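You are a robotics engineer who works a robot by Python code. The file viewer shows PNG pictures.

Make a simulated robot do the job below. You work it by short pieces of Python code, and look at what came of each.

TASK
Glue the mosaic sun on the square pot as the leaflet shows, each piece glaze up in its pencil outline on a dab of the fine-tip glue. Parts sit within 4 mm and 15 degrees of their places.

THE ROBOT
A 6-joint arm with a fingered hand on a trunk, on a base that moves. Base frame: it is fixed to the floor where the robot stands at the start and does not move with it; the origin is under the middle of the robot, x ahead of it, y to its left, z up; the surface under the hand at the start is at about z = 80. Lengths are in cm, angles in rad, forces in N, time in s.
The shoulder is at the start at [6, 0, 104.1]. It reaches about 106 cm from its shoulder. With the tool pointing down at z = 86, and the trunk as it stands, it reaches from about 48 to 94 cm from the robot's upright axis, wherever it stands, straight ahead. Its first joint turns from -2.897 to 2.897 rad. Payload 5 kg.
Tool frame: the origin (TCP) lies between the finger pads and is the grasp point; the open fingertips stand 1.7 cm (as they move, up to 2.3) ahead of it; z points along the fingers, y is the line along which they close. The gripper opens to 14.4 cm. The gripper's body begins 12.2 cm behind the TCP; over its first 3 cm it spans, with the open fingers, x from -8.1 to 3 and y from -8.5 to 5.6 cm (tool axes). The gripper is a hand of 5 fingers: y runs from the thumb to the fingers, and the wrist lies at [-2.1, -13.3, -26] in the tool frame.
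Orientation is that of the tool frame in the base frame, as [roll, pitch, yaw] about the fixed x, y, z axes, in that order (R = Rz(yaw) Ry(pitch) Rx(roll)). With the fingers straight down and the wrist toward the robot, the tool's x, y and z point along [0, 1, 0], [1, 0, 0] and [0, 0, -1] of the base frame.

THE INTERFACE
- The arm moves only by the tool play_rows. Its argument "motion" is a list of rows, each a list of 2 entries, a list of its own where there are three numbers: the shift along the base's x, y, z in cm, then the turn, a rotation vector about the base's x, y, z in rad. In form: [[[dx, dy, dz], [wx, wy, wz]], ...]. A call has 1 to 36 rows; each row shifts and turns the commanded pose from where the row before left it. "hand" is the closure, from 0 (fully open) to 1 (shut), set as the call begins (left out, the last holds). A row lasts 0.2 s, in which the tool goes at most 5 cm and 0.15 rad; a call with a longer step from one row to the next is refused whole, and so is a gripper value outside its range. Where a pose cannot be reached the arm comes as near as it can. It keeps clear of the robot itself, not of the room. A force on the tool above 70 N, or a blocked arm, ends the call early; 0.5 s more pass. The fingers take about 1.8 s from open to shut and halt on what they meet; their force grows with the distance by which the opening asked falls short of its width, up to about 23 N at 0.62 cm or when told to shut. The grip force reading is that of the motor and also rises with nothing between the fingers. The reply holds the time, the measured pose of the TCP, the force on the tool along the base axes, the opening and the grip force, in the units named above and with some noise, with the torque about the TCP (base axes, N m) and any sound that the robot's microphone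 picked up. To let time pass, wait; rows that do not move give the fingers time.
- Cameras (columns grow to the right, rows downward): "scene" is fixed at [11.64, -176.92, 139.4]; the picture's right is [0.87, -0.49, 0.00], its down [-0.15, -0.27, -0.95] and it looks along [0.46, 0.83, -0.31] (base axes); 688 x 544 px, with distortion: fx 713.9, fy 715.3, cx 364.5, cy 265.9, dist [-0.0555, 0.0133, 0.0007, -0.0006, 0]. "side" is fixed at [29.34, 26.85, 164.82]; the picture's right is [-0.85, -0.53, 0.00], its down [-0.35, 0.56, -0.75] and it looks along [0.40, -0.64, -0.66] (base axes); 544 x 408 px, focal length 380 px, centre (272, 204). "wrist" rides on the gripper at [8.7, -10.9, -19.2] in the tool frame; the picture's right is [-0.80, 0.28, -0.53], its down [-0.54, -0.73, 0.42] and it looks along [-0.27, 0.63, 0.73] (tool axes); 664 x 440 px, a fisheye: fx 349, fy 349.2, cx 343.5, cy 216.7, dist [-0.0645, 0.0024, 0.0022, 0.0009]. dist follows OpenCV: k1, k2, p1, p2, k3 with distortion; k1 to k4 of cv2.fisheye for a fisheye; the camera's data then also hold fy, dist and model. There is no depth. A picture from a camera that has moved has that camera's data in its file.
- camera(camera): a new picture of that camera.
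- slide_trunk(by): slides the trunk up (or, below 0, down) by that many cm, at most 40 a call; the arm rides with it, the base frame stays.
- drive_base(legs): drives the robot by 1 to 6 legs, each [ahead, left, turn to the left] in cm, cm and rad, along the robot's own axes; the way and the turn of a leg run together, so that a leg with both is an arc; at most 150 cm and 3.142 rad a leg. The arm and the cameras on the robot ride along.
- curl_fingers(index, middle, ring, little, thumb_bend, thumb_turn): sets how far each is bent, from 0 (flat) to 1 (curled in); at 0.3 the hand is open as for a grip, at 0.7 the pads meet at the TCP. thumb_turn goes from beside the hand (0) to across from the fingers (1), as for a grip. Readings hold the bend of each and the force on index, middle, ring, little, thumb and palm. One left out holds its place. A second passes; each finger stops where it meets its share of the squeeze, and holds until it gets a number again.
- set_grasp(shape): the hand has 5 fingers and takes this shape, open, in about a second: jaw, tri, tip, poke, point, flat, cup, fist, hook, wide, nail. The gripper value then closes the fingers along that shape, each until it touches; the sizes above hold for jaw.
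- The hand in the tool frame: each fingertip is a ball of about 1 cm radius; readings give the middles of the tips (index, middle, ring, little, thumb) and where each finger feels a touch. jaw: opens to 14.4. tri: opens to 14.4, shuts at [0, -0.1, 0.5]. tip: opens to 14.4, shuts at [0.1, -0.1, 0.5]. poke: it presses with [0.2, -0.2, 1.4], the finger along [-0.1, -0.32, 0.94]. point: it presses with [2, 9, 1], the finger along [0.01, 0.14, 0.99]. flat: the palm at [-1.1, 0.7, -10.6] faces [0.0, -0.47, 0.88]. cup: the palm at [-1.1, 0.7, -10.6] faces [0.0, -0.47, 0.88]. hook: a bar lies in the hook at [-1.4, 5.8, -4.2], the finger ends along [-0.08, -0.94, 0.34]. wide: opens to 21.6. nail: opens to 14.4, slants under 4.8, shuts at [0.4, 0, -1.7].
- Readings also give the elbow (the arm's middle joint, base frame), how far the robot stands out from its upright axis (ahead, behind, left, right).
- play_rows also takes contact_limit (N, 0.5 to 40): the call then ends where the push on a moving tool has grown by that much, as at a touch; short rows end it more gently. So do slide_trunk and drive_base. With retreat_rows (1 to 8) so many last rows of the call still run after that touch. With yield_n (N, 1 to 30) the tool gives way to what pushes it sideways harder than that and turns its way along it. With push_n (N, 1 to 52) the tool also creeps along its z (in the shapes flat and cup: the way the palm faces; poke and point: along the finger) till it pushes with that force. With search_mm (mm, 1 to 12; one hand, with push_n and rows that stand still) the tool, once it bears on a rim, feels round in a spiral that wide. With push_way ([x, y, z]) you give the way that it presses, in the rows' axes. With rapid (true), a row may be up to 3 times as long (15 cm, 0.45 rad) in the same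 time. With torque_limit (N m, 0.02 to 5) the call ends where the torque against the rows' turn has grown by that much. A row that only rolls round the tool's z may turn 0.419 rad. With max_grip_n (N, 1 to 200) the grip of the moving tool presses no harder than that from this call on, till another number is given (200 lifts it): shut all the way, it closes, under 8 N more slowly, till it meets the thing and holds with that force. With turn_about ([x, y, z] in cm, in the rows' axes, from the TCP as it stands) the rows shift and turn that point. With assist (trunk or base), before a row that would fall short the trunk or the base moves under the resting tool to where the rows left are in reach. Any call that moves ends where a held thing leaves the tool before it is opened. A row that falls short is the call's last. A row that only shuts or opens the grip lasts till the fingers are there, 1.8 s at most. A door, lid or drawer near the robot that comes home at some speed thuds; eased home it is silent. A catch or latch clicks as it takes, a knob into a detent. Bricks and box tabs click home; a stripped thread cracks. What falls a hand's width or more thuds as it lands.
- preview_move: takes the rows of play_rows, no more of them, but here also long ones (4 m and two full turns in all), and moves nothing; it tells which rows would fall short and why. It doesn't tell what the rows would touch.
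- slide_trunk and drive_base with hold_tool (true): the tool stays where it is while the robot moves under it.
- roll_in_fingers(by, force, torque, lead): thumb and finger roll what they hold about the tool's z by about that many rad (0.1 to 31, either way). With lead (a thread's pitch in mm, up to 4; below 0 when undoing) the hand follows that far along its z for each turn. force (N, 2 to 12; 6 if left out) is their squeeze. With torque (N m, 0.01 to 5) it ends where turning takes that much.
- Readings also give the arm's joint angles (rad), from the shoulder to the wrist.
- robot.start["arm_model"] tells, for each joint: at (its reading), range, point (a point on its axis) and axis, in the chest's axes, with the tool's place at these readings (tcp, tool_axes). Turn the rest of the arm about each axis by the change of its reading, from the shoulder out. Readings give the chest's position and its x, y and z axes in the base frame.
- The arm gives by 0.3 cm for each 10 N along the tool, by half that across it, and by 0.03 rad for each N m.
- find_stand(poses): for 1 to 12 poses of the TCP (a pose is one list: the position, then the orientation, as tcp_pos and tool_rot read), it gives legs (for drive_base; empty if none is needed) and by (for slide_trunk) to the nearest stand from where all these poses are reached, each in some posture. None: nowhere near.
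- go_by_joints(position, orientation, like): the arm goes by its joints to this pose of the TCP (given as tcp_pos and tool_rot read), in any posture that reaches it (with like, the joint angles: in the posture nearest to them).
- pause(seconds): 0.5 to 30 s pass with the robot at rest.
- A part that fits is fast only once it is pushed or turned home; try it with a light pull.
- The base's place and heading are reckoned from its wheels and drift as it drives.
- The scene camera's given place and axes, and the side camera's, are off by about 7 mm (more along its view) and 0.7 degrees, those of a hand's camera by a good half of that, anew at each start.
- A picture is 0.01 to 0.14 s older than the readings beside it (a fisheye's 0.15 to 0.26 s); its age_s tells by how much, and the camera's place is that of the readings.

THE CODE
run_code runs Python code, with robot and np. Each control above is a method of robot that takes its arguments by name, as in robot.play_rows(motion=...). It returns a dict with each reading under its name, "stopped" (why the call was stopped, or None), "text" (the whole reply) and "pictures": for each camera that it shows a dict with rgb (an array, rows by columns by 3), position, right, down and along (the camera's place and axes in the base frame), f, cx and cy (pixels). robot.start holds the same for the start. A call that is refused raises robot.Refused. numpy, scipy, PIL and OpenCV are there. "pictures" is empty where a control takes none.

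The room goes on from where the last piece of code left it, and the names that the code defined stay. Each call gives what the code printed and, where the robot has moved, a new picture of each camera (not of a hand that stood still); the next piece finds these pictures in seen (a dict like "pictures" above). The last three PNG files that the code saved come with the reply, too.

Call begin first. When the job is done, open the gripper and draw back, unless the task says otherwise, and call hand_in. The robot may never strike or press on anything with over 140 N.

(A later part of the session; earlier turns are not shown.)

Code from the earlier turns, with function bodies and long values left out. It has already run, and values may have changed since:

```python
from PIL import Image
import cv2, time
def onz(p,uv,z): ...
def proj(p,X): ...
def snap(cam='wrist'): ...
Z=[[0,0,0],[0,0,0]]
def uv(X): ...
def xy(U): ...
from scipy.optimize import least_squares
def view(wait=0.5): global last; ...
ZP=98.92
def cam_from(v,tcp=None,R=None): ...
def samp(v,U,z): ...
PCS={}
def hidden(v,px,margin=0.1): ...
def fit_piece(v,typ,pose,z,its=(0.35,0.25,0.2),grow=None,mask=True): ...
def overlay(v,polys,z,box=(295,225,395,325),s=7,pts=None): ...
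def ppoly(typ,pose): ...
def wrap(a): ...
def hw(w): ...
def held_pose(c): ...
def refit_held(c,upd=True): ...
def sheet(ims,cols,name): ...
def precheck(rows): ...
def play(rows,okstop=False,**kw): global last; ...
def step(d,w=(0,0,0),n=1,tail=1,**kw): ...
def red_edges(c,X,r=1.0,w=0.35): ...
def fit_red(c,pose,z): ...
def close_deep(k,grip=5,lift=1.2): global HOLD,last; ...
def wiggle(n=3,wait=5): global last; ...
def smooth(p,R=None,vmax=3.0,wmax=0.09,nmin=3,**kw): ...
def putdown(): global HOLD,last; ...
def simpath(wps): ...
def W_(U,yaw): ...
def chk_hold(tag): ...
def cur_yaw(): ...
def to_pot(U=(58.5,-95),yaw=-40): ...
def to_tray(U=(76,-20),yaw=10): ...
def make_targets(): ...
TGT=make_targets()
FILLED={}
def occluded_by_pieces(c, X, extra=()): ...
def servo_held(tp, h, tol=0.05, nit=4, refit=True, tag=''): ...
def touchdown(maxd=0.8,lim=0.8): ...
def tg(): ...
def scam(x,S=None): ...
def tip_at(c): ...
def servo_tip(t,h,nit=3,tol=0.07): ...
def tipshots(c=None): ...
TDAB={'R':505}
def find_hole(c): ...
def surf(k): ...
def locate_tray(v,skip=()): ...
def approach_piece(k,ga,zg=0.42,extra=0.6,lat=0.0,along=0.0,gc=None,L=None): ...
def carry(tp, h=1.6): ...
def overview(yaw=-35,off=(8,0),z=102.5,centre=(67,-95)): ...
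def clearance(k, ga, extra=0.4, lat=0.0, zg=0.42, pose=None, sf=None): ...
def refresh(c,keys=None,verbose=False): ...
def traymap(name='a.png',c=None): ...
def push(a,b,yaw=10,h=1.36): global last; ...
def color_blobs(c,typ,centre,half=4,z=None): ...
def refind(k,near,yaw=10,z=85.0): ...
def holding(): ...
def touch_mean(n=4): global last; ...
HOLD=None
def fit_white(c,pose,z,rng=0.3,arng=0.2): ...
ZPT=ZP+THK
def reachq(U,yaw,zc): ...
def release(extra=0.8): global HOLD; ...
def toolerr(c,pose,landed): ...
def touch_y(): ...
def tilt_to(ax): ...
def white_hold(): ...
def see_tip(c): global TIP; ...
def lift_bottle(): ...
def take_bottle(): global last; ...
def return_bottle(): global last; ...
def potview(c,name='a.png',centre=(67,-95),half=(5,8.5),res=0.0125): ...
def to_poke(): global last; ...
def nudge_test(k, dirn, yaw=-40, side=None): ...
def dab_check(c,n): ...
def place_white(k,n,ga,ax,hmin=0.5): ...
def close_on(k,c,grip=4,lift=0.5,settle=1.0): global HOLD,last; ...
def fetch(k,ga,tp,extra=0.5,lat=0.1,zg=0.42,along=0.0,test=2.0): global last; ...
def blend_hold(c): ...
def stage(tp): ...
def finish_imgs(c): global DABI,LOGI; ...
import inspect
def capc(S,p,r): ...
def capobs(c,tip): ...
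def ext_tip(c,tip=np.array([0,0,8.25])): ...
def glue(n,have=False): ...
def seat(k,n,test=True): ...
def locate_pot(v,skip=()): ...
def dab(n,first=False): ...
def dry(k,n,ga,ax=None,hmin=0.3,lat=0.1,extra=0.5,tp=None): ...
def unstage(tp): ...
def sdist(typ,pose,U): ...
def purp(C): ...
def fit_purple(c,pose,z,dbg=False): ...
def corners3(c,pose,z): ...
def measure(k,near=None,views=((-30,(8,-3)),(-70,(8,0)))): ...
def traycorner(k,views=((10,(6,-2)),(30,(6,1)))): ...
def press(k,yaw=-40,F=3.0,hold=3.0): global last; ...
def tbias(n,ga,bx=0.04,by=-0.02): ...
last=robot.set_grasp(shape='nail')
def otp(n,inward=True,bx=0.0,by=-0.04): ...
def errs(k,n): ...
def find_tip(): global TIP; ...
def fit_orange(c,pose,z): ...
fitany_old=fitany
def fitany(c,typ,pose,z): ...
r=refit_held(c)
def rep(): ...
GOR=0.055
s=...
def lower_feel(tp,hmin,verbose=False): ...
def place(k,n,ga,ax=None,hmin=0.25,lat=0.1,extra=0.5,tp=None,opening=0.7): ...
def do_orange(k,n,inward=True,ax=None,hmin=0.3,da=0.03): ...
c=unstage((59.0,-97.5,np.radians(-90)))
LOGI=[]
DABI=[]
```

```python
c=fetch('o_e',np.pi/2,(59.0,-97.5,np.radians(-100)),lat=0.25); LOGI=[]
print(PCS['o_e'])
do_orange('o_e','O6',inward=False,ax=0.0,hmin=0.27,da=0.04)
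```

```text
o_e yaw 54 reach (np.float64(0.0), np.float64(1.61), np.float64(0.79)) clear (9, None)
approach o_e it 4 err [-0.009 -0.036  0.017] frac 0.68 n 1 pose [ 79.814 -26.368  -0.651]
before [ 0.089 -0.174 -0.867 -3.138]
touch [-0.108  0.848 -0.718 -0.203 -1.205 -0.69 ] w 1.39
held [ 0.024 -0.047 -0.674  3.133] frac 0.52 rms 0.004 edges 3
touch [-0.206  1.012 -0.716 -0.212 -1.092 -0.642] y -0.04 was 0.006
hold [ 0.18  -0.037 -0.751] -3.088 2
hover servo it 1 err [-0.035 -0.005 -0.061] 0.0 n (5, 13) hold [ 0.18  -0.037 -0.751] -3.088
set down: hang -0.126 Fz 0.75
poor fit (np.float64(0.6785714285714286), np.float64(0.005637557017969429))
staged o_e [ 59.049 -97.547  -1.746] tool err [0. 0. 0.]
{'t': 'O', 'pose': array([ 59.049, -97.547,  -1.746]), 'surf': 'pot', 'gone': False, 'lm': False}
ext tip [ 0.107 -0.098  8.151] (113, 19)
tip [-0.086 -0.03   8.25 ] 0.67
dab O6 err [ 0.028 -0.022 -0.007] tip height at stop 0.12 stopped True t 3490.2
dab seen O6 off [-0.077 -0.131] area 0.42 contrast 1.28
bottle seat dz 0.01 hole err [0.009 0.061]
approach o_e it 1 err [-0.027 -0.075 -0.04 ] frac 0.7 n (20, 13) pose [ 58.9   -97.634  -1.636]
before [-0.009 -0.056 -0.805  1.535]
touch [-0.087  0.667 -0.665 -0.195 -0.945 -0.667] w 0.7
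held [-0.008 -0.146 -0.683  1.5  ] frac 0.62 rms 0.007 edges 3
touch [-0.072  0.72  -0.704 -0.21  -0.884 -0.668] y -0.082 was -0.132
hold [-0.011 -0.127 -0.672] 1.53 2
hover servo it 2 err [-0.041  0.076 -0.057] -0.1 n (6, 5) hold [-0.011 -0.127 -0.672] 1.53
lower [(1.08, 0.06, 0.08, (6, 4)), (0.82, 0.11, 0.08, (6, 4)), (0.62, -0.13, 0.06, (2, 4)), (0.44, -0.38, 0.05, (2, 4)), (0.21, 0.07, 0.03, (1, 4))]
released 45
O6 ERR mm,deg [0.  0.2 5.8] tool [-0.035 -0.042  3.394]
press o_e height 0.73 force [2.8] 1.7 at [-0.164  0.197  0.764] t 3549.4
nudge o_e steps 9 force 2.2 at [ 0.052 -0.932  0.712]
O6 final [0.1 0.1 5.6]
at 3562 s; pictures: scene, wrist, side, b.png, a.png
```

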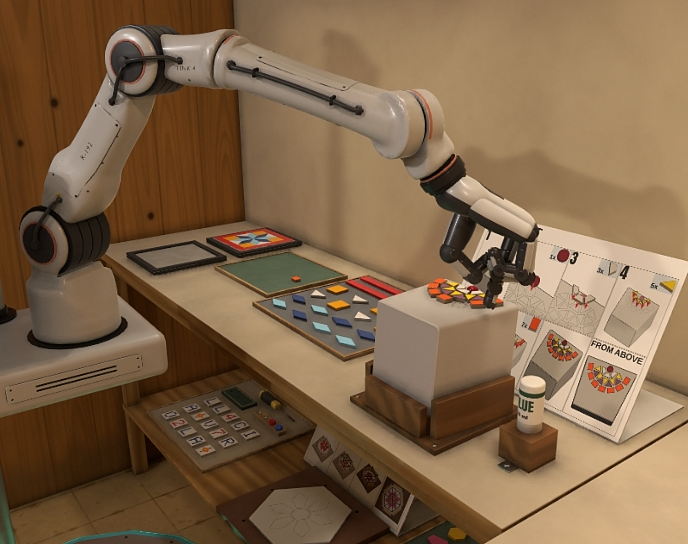

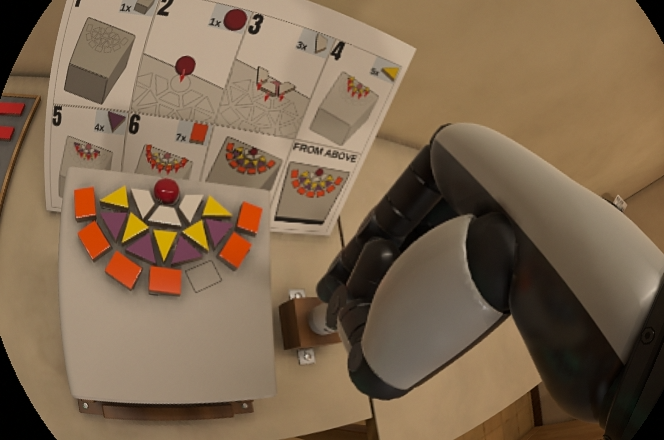

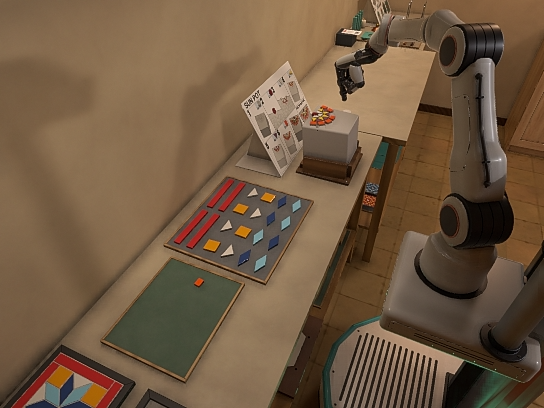

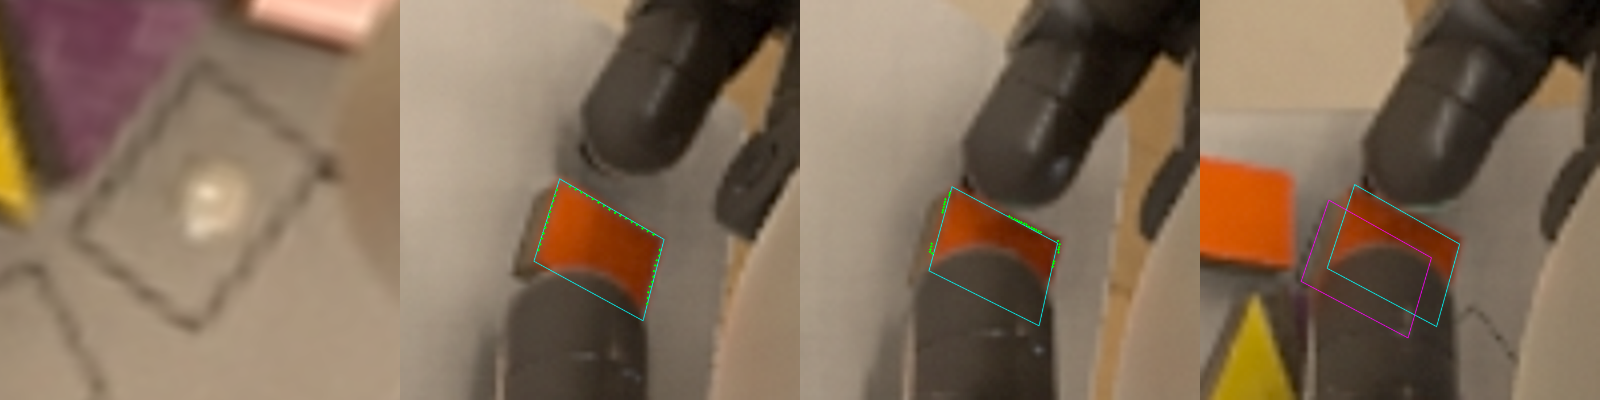

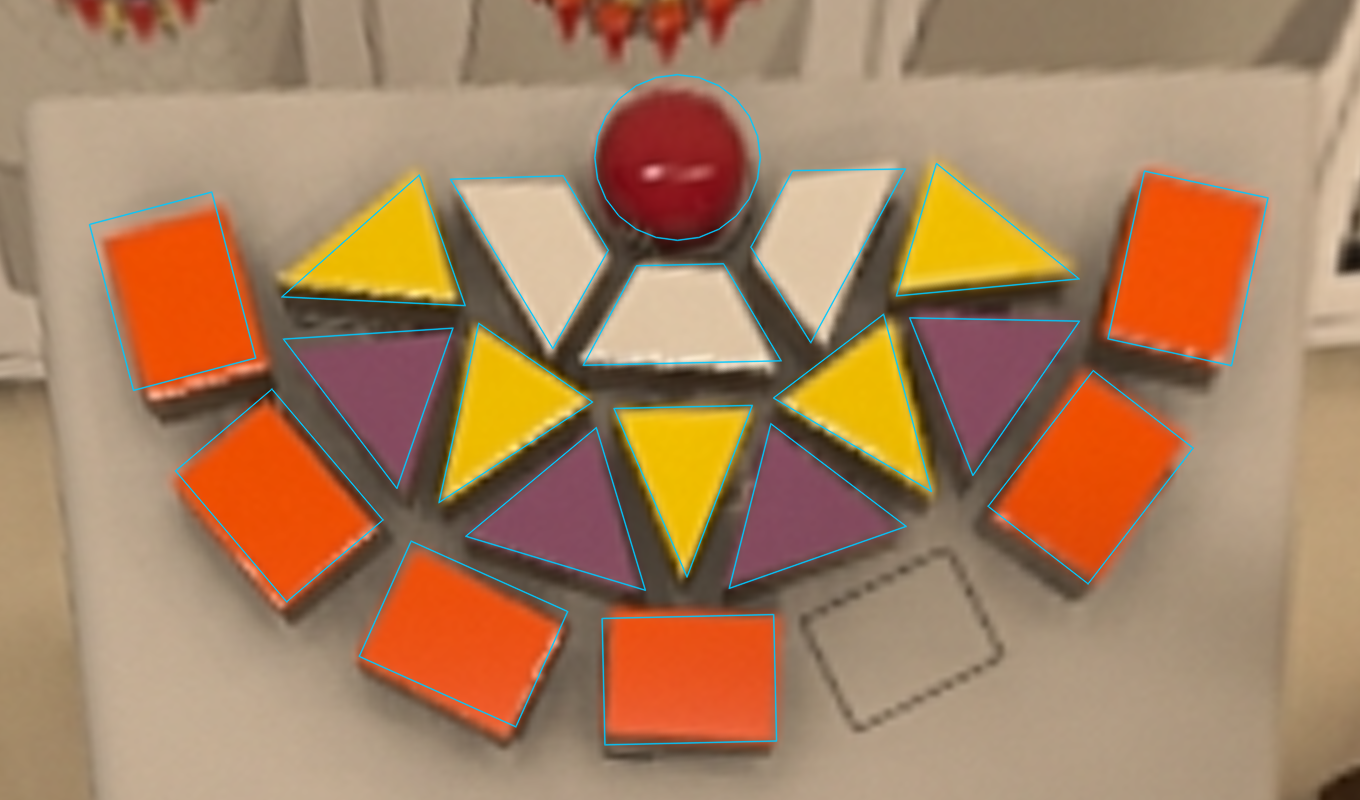

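```python
c=fetch('o_f',np.pi,(58.7,-98.7,np.radians(180-10)),lat=0.33); LOGI=[]
print(PCS['o_f'])
do_orange('o_f','O5',inward=True,hmin=0.3,da=0.025)
```

```text
o_f yaw -5 reach (np.float64(0.0), np.float64(1.85), np.float64(0.61)) clear (9, None)
approach o_f it 1 err [ 0.01  -0.007  0.026] frac 0.68 n 0 pose [ 76.377 -25.389   3.05 ]
before [ 0.013 -0.127 -0.876 -1.574]
touch [-0.095  0.712 -0.698 -0.15  -0.893 -0.652] w 0.74
held [-0.046 -0.01  -0.675 -1.614] frac 0.53 rms 0.007 edges 3
touch [-0.2    0.792 -0.692 -0.19  -0.798 -0.734] y -0.003 was 0.036
hold [ 0.104 -0.004 -0.745] -1.561 2
hover servo it 1 err [ 0.077  0.02  -0.072] 0.3 n (15, 14) hold [ 0.104 -0.004 -0.745] -1.561
set down: hang 0.035 Fz 0.45
staged o_f [ 58.509 -98.756   3.057] tool err [-0.036 -0.128  5.458]
{'t': 'O', 'pose': array([ 58.509, -98.756,   3.057]), 'surf': 'pot', 'gone': False, 'lm': True}
ext tip [0.099 0.063 7.997] (112, 18)
tip not seen 0.83
dab O5 err [-0.037 -0.028  0.04 ] tip height at stop 0.09 stopped True t 3635.8
dab seen O5 off [ 0.009 -0.231] area 0.33 contrast 1.16
bottle seat dz -0.15 hole err [ 0.032 -0.065]
approach o_f it 1 err [ 0.011 -0.019 -0.005] frac 0.66 n (10, 13) pose [ 58.537 -98.758  -0.095]
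before [ 0.001 -0.134 -0.845  1.58 ]
touch [-0.105  0.69  -0.693 -0.3   -0.86  -0.713] w 0.82
held [-0.081 -0.115 -0.679  1.525] frac 0.58 rms 0.004 edges 3
touch [-0.108  0.702 -0.708 -0.238 -0.886 -0.724] y -0.092 was -0.089
hold [-0.092 -0.111 -0.715] 1.531 2
hover servo it 2 err [-0.029 -0.049 -0.014] -0.0 n (4, 12) hold [-0.092 -0.111 -0.715] 1.531
lower [(1.01, 0.26, 0.05, (4, 12)), (0.78, 0.02, 0.05, (4, 11)), (0.6, 0.23, 0.02, (0, 10)), (0.38, 0.02, 0.08, (0, 11)), (0.3, 0.24, 0.05, (0, 10))]
released 42
O5 ERR mm,deg [-0.9  0.2 -2.2] tool [ 0.014 -0.087 -3.747]
press o_f height 0.79 force [0.3, 0.3, 2.2, 2.1, 4.2] 4.2 at [ 0.24  -0.008  0.736] t 3694.8
nudge o_f steps 7 force 1.9 at [-0.7   -0.402  0.907]
O5 final [-0.6  0.3 -2.9]
at 3707 s; pictures: scene, wrist, side, b.png, a.png
```

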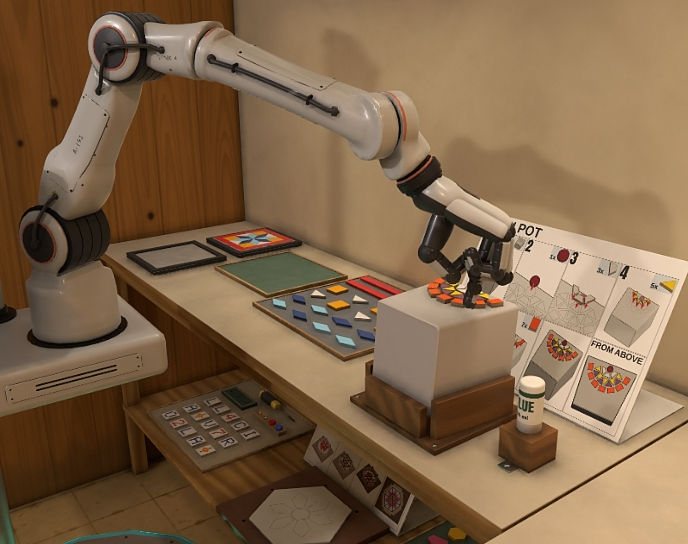

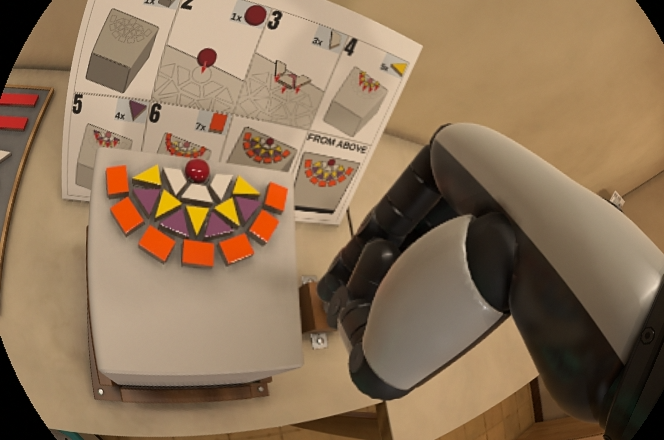

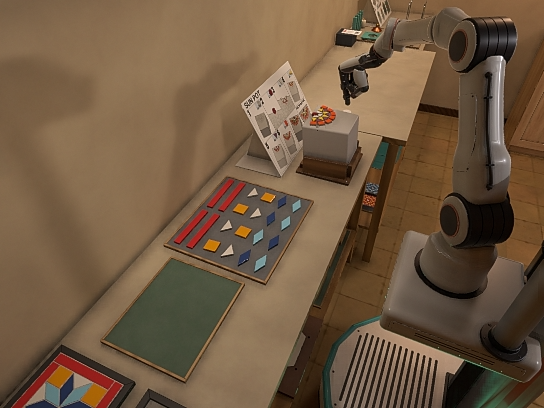

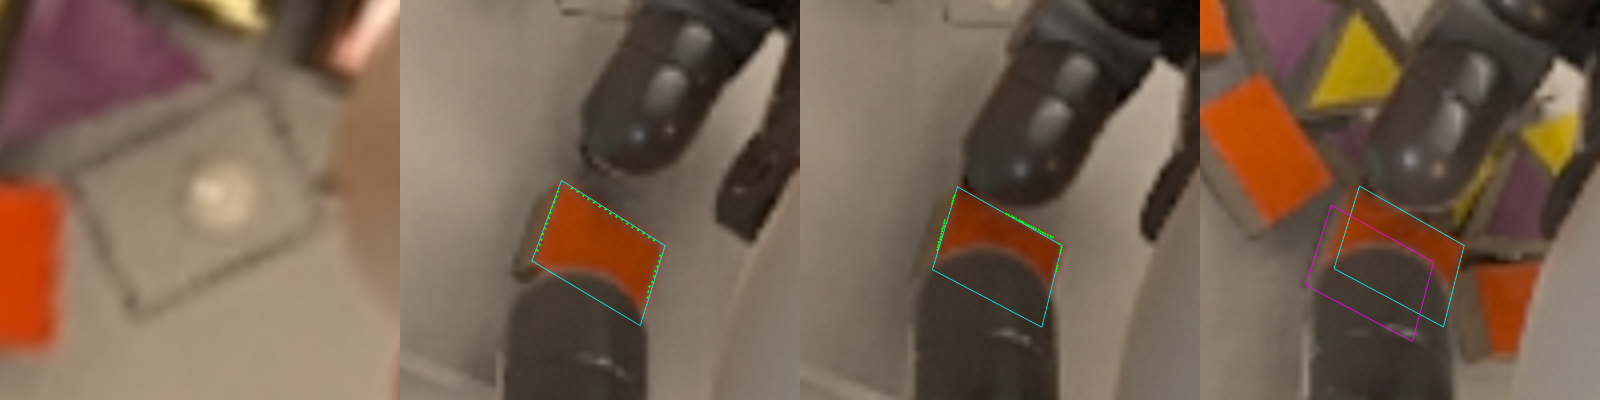

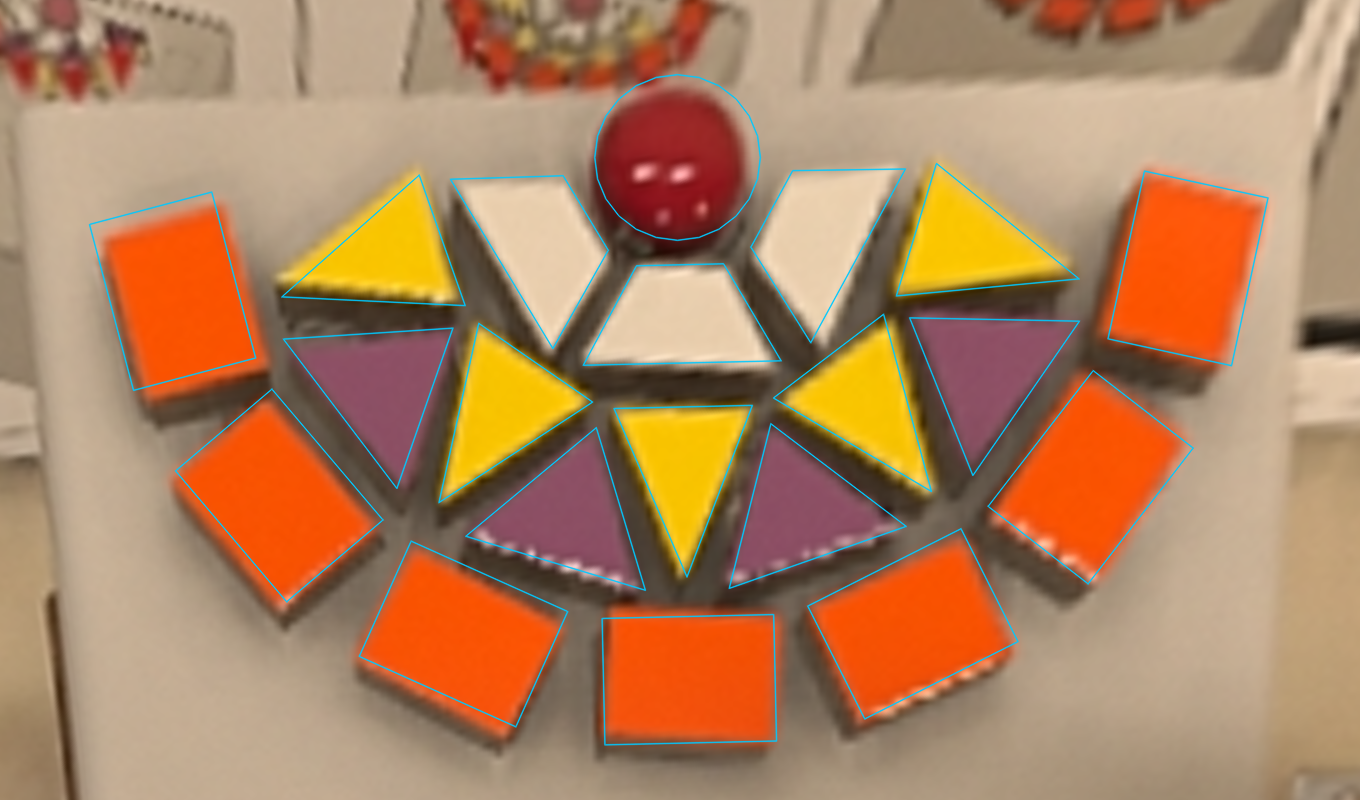

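```python
res={n:[] for n in FILLED}; ims=[]
for yaw,off,z in ((-30,(9,-1),103),(-55,(9,-1),103.5),(-15,(10,0),104)):
    c=overview(yaw,off,z=z,centre=(66.5,-95))
    for n,k in FILLED.items():
        pc=PCS[k]; t=pc['t']
        r=fit_red(c,pc['pose'],ZPT) if t=='R' else fit_white(c,pc['pose'],ZPT,0.4,0.3) if t=='W' else fit_purple(c,pc['pose'],ZPT) if t=='P' else fit_piece(c,t,pc['pose'],ZPT)
        if r is not None and r['frac']>0.6 and r['rms']<(0.014 if t=='P' else 0.06 if t=='R' else 0.035):
            a=wrap(r['pose'][2]-TGT[n][2]); a=wrap(2*a)/2 if t=='O' else 0 if t=='R' else a
            res[n].append(np.r_[(r['pose'][:2]-TGT[n][:2])*10,np.degrees(a)])
    if not ims: ims=[cv2.resize(c['rgb'][0:330,40:400],(1080,990),interpolation=cv2.INTER_CUBIC)]
for n in TGT:
    m=np.mean(res[n],0) if res[n] else None; print(n,FILLED.get(n),len(res[n]),None if m is None else (round(float(np.hypot(*m[:2])),1),round(float(m[2]),1)),'fast' if PCS[FILLED[n]].get('fixed') else 'UNTESTED')
Image.fromarray(ims[0]).save('a.png')
```

```text
R red 3 (0.7, 0.0) fast
W1 w_r 3 (1.2, -2.0) fast
W2 w_c 3 (0.5, -3.8) fast
W3 w_b 3 (0.9, 7.8) fast
Y1 y_d 3 (1.1, -2.8) fast
Y2 y_e 3 (0.2, 2.1) fast
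Y3 y_a 3 (0.4, -1.0) fast
Y4 y_c 3 (1.0, -1.0) fast
Y5 y_b 3 (0.7, 1.0) fast
P1 p_a 3 (1.1, 3.2) fast
P2 p_b 3 (0.4, -1.0) fast
P3 p_d 3 (0.5, -1.1) fast
P4 p_c 3 (0.5, -2.6) fast
O1 o_d 3 (2.1, 1.1) fast
O2 o_g 3 (1.2, 0.6) fast
O3 o_c 3 (1.2, -3.3) fast
O4 o_a 3 (0.6, -4.3) fast
O5 o_f 3 (0.8, -2.3) fast
O6 o_e 3 (0.3, 5.5) fast
O7 o_b 3 (0.7, -2.8) fast
at 3712 s; pictures: scene, wrist, side, a.png
```

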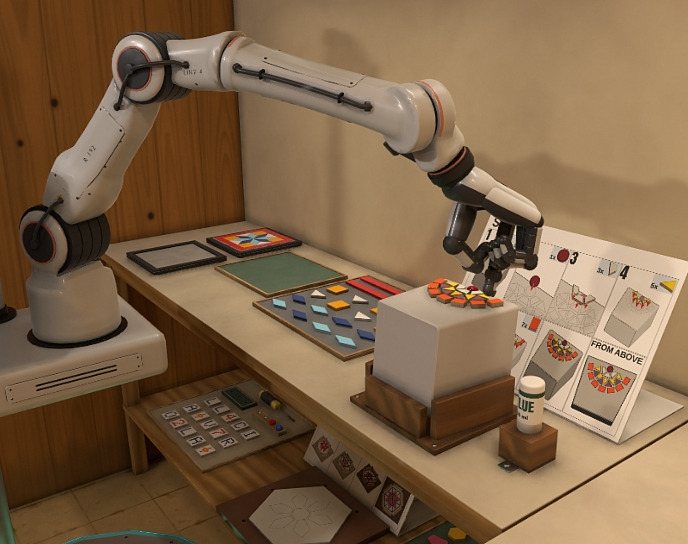

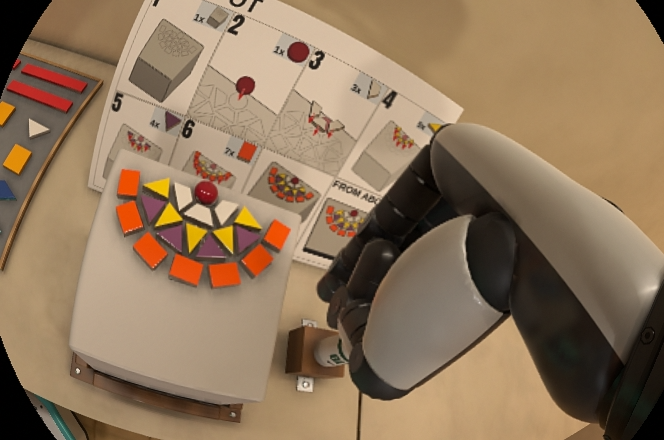

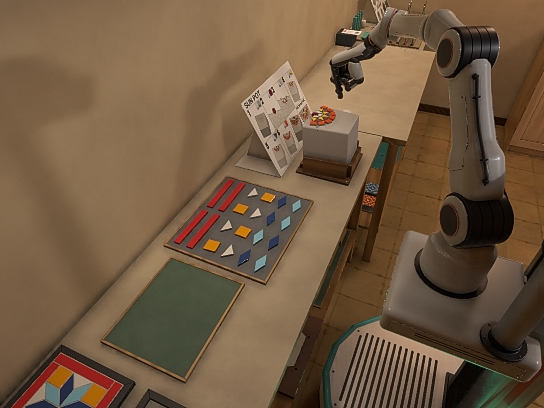

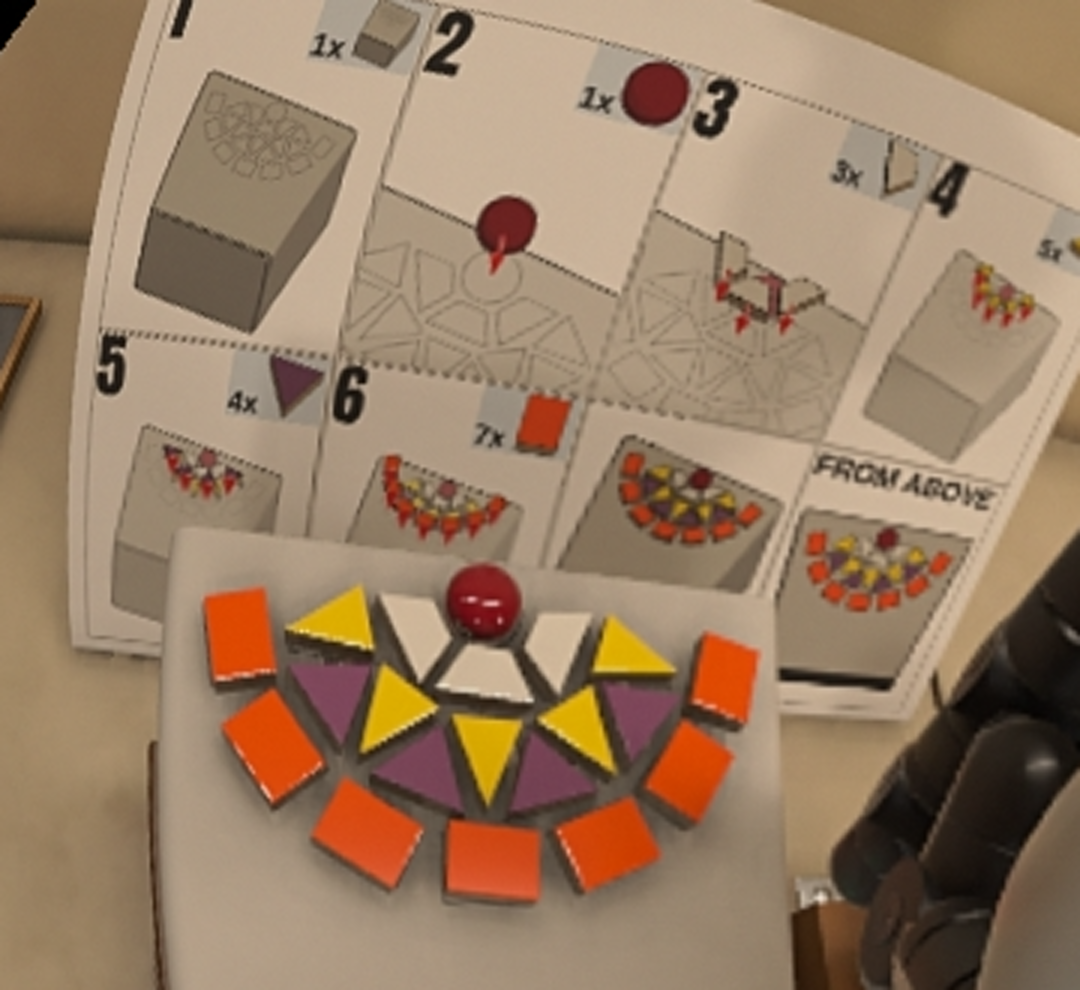

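```python
p=np.array(last['tcp_pos']); smooth(np.r_[p[:2],112],vmax=4)
smooth(*W_((56,-72,114),-30),vmax=4.5)
last=robot.set_grasp(shape='jaw'); play([Z]*3,hand=0.0)
last=robot.pause(seconds=30); tg()
A=robot.start['pictures']['scene']['rgb']; B=snap('scene')['rgb']
crop=lambda I,b,s:np.array(Image.fromarray(I).crop(b).resize(((b[2]-b[0])*s,(b[3]-b[1])*s),Image.BICUBIC))
sheet([crop(A,(485,360,575,480),7),crop(B,(485,360,575,480),7)],2,'a.png')
sheet([A,B],2,'b.png')
```

```text
[ 64.35 -64.9  113.96] F [-0.02, 0.01, -0.01] ff [0.0, 0.1, 0.1, 0.0, 0.0, 0.0] w 13.55 g 0.1 touch None
at 3750 s; pictures: scene, wrist, side, a.png, b.png
```

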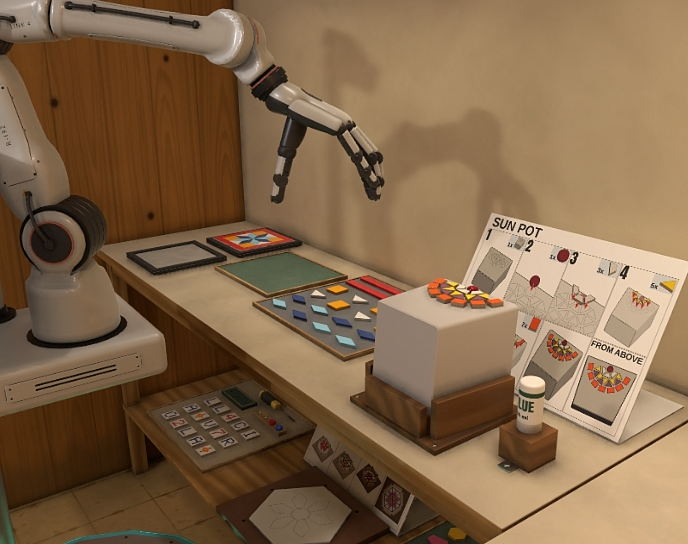

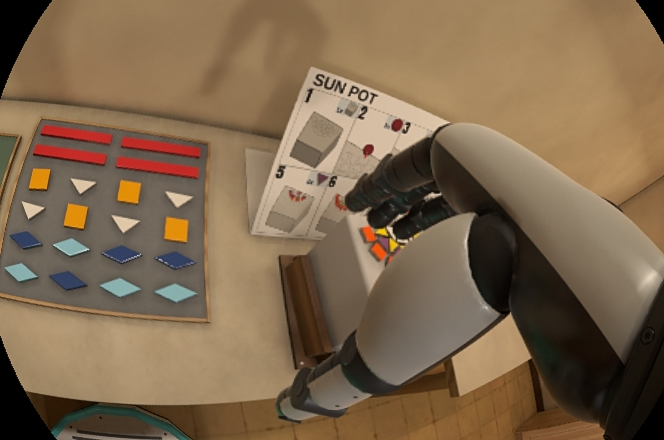

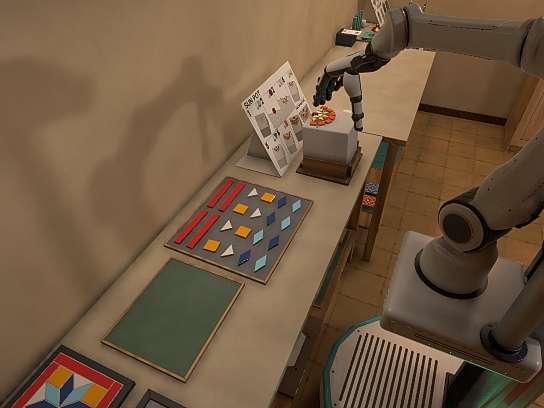

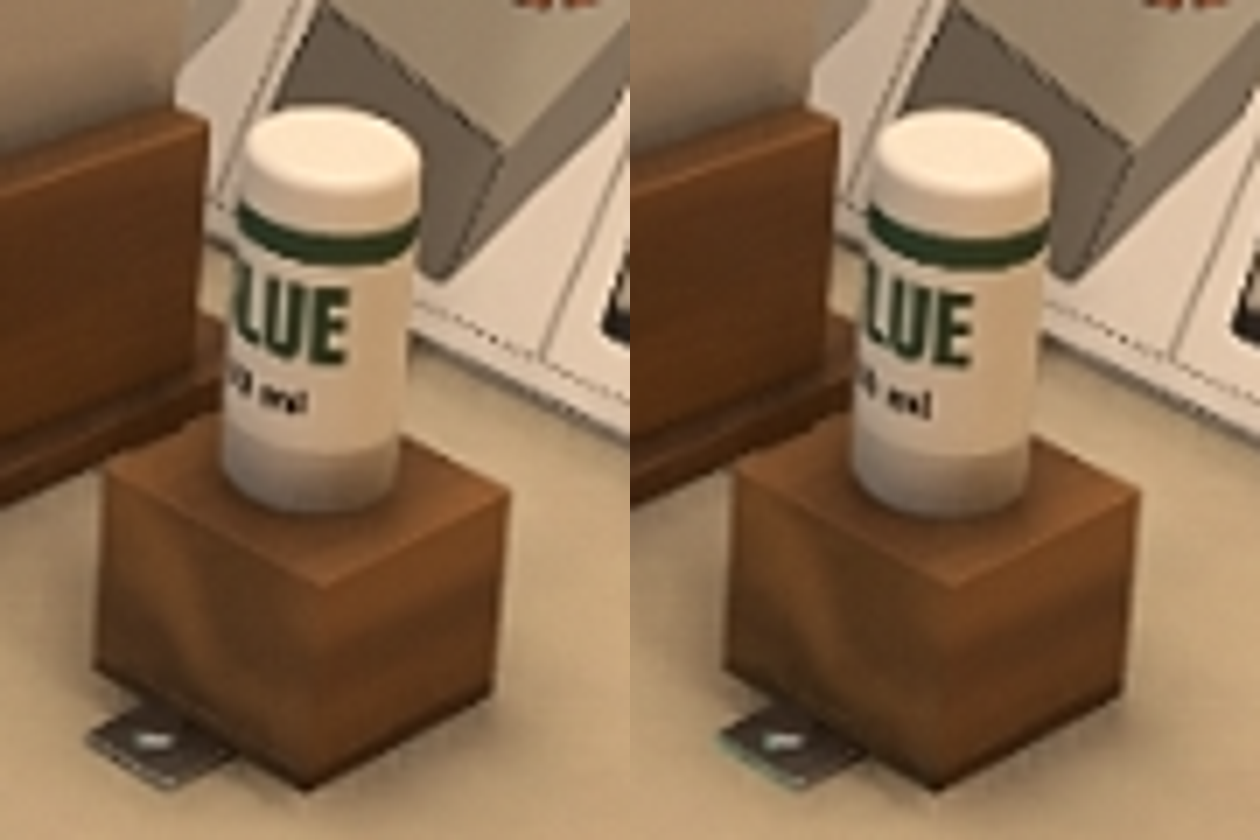

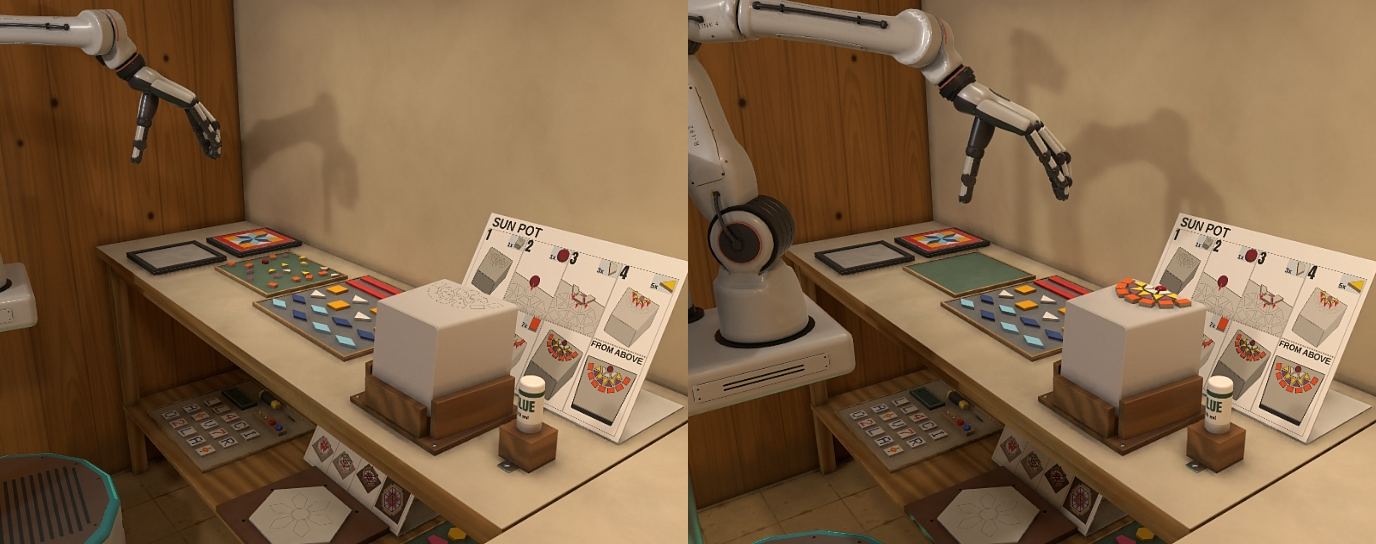

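Request:
hand_in()

```text
Handed in.
```

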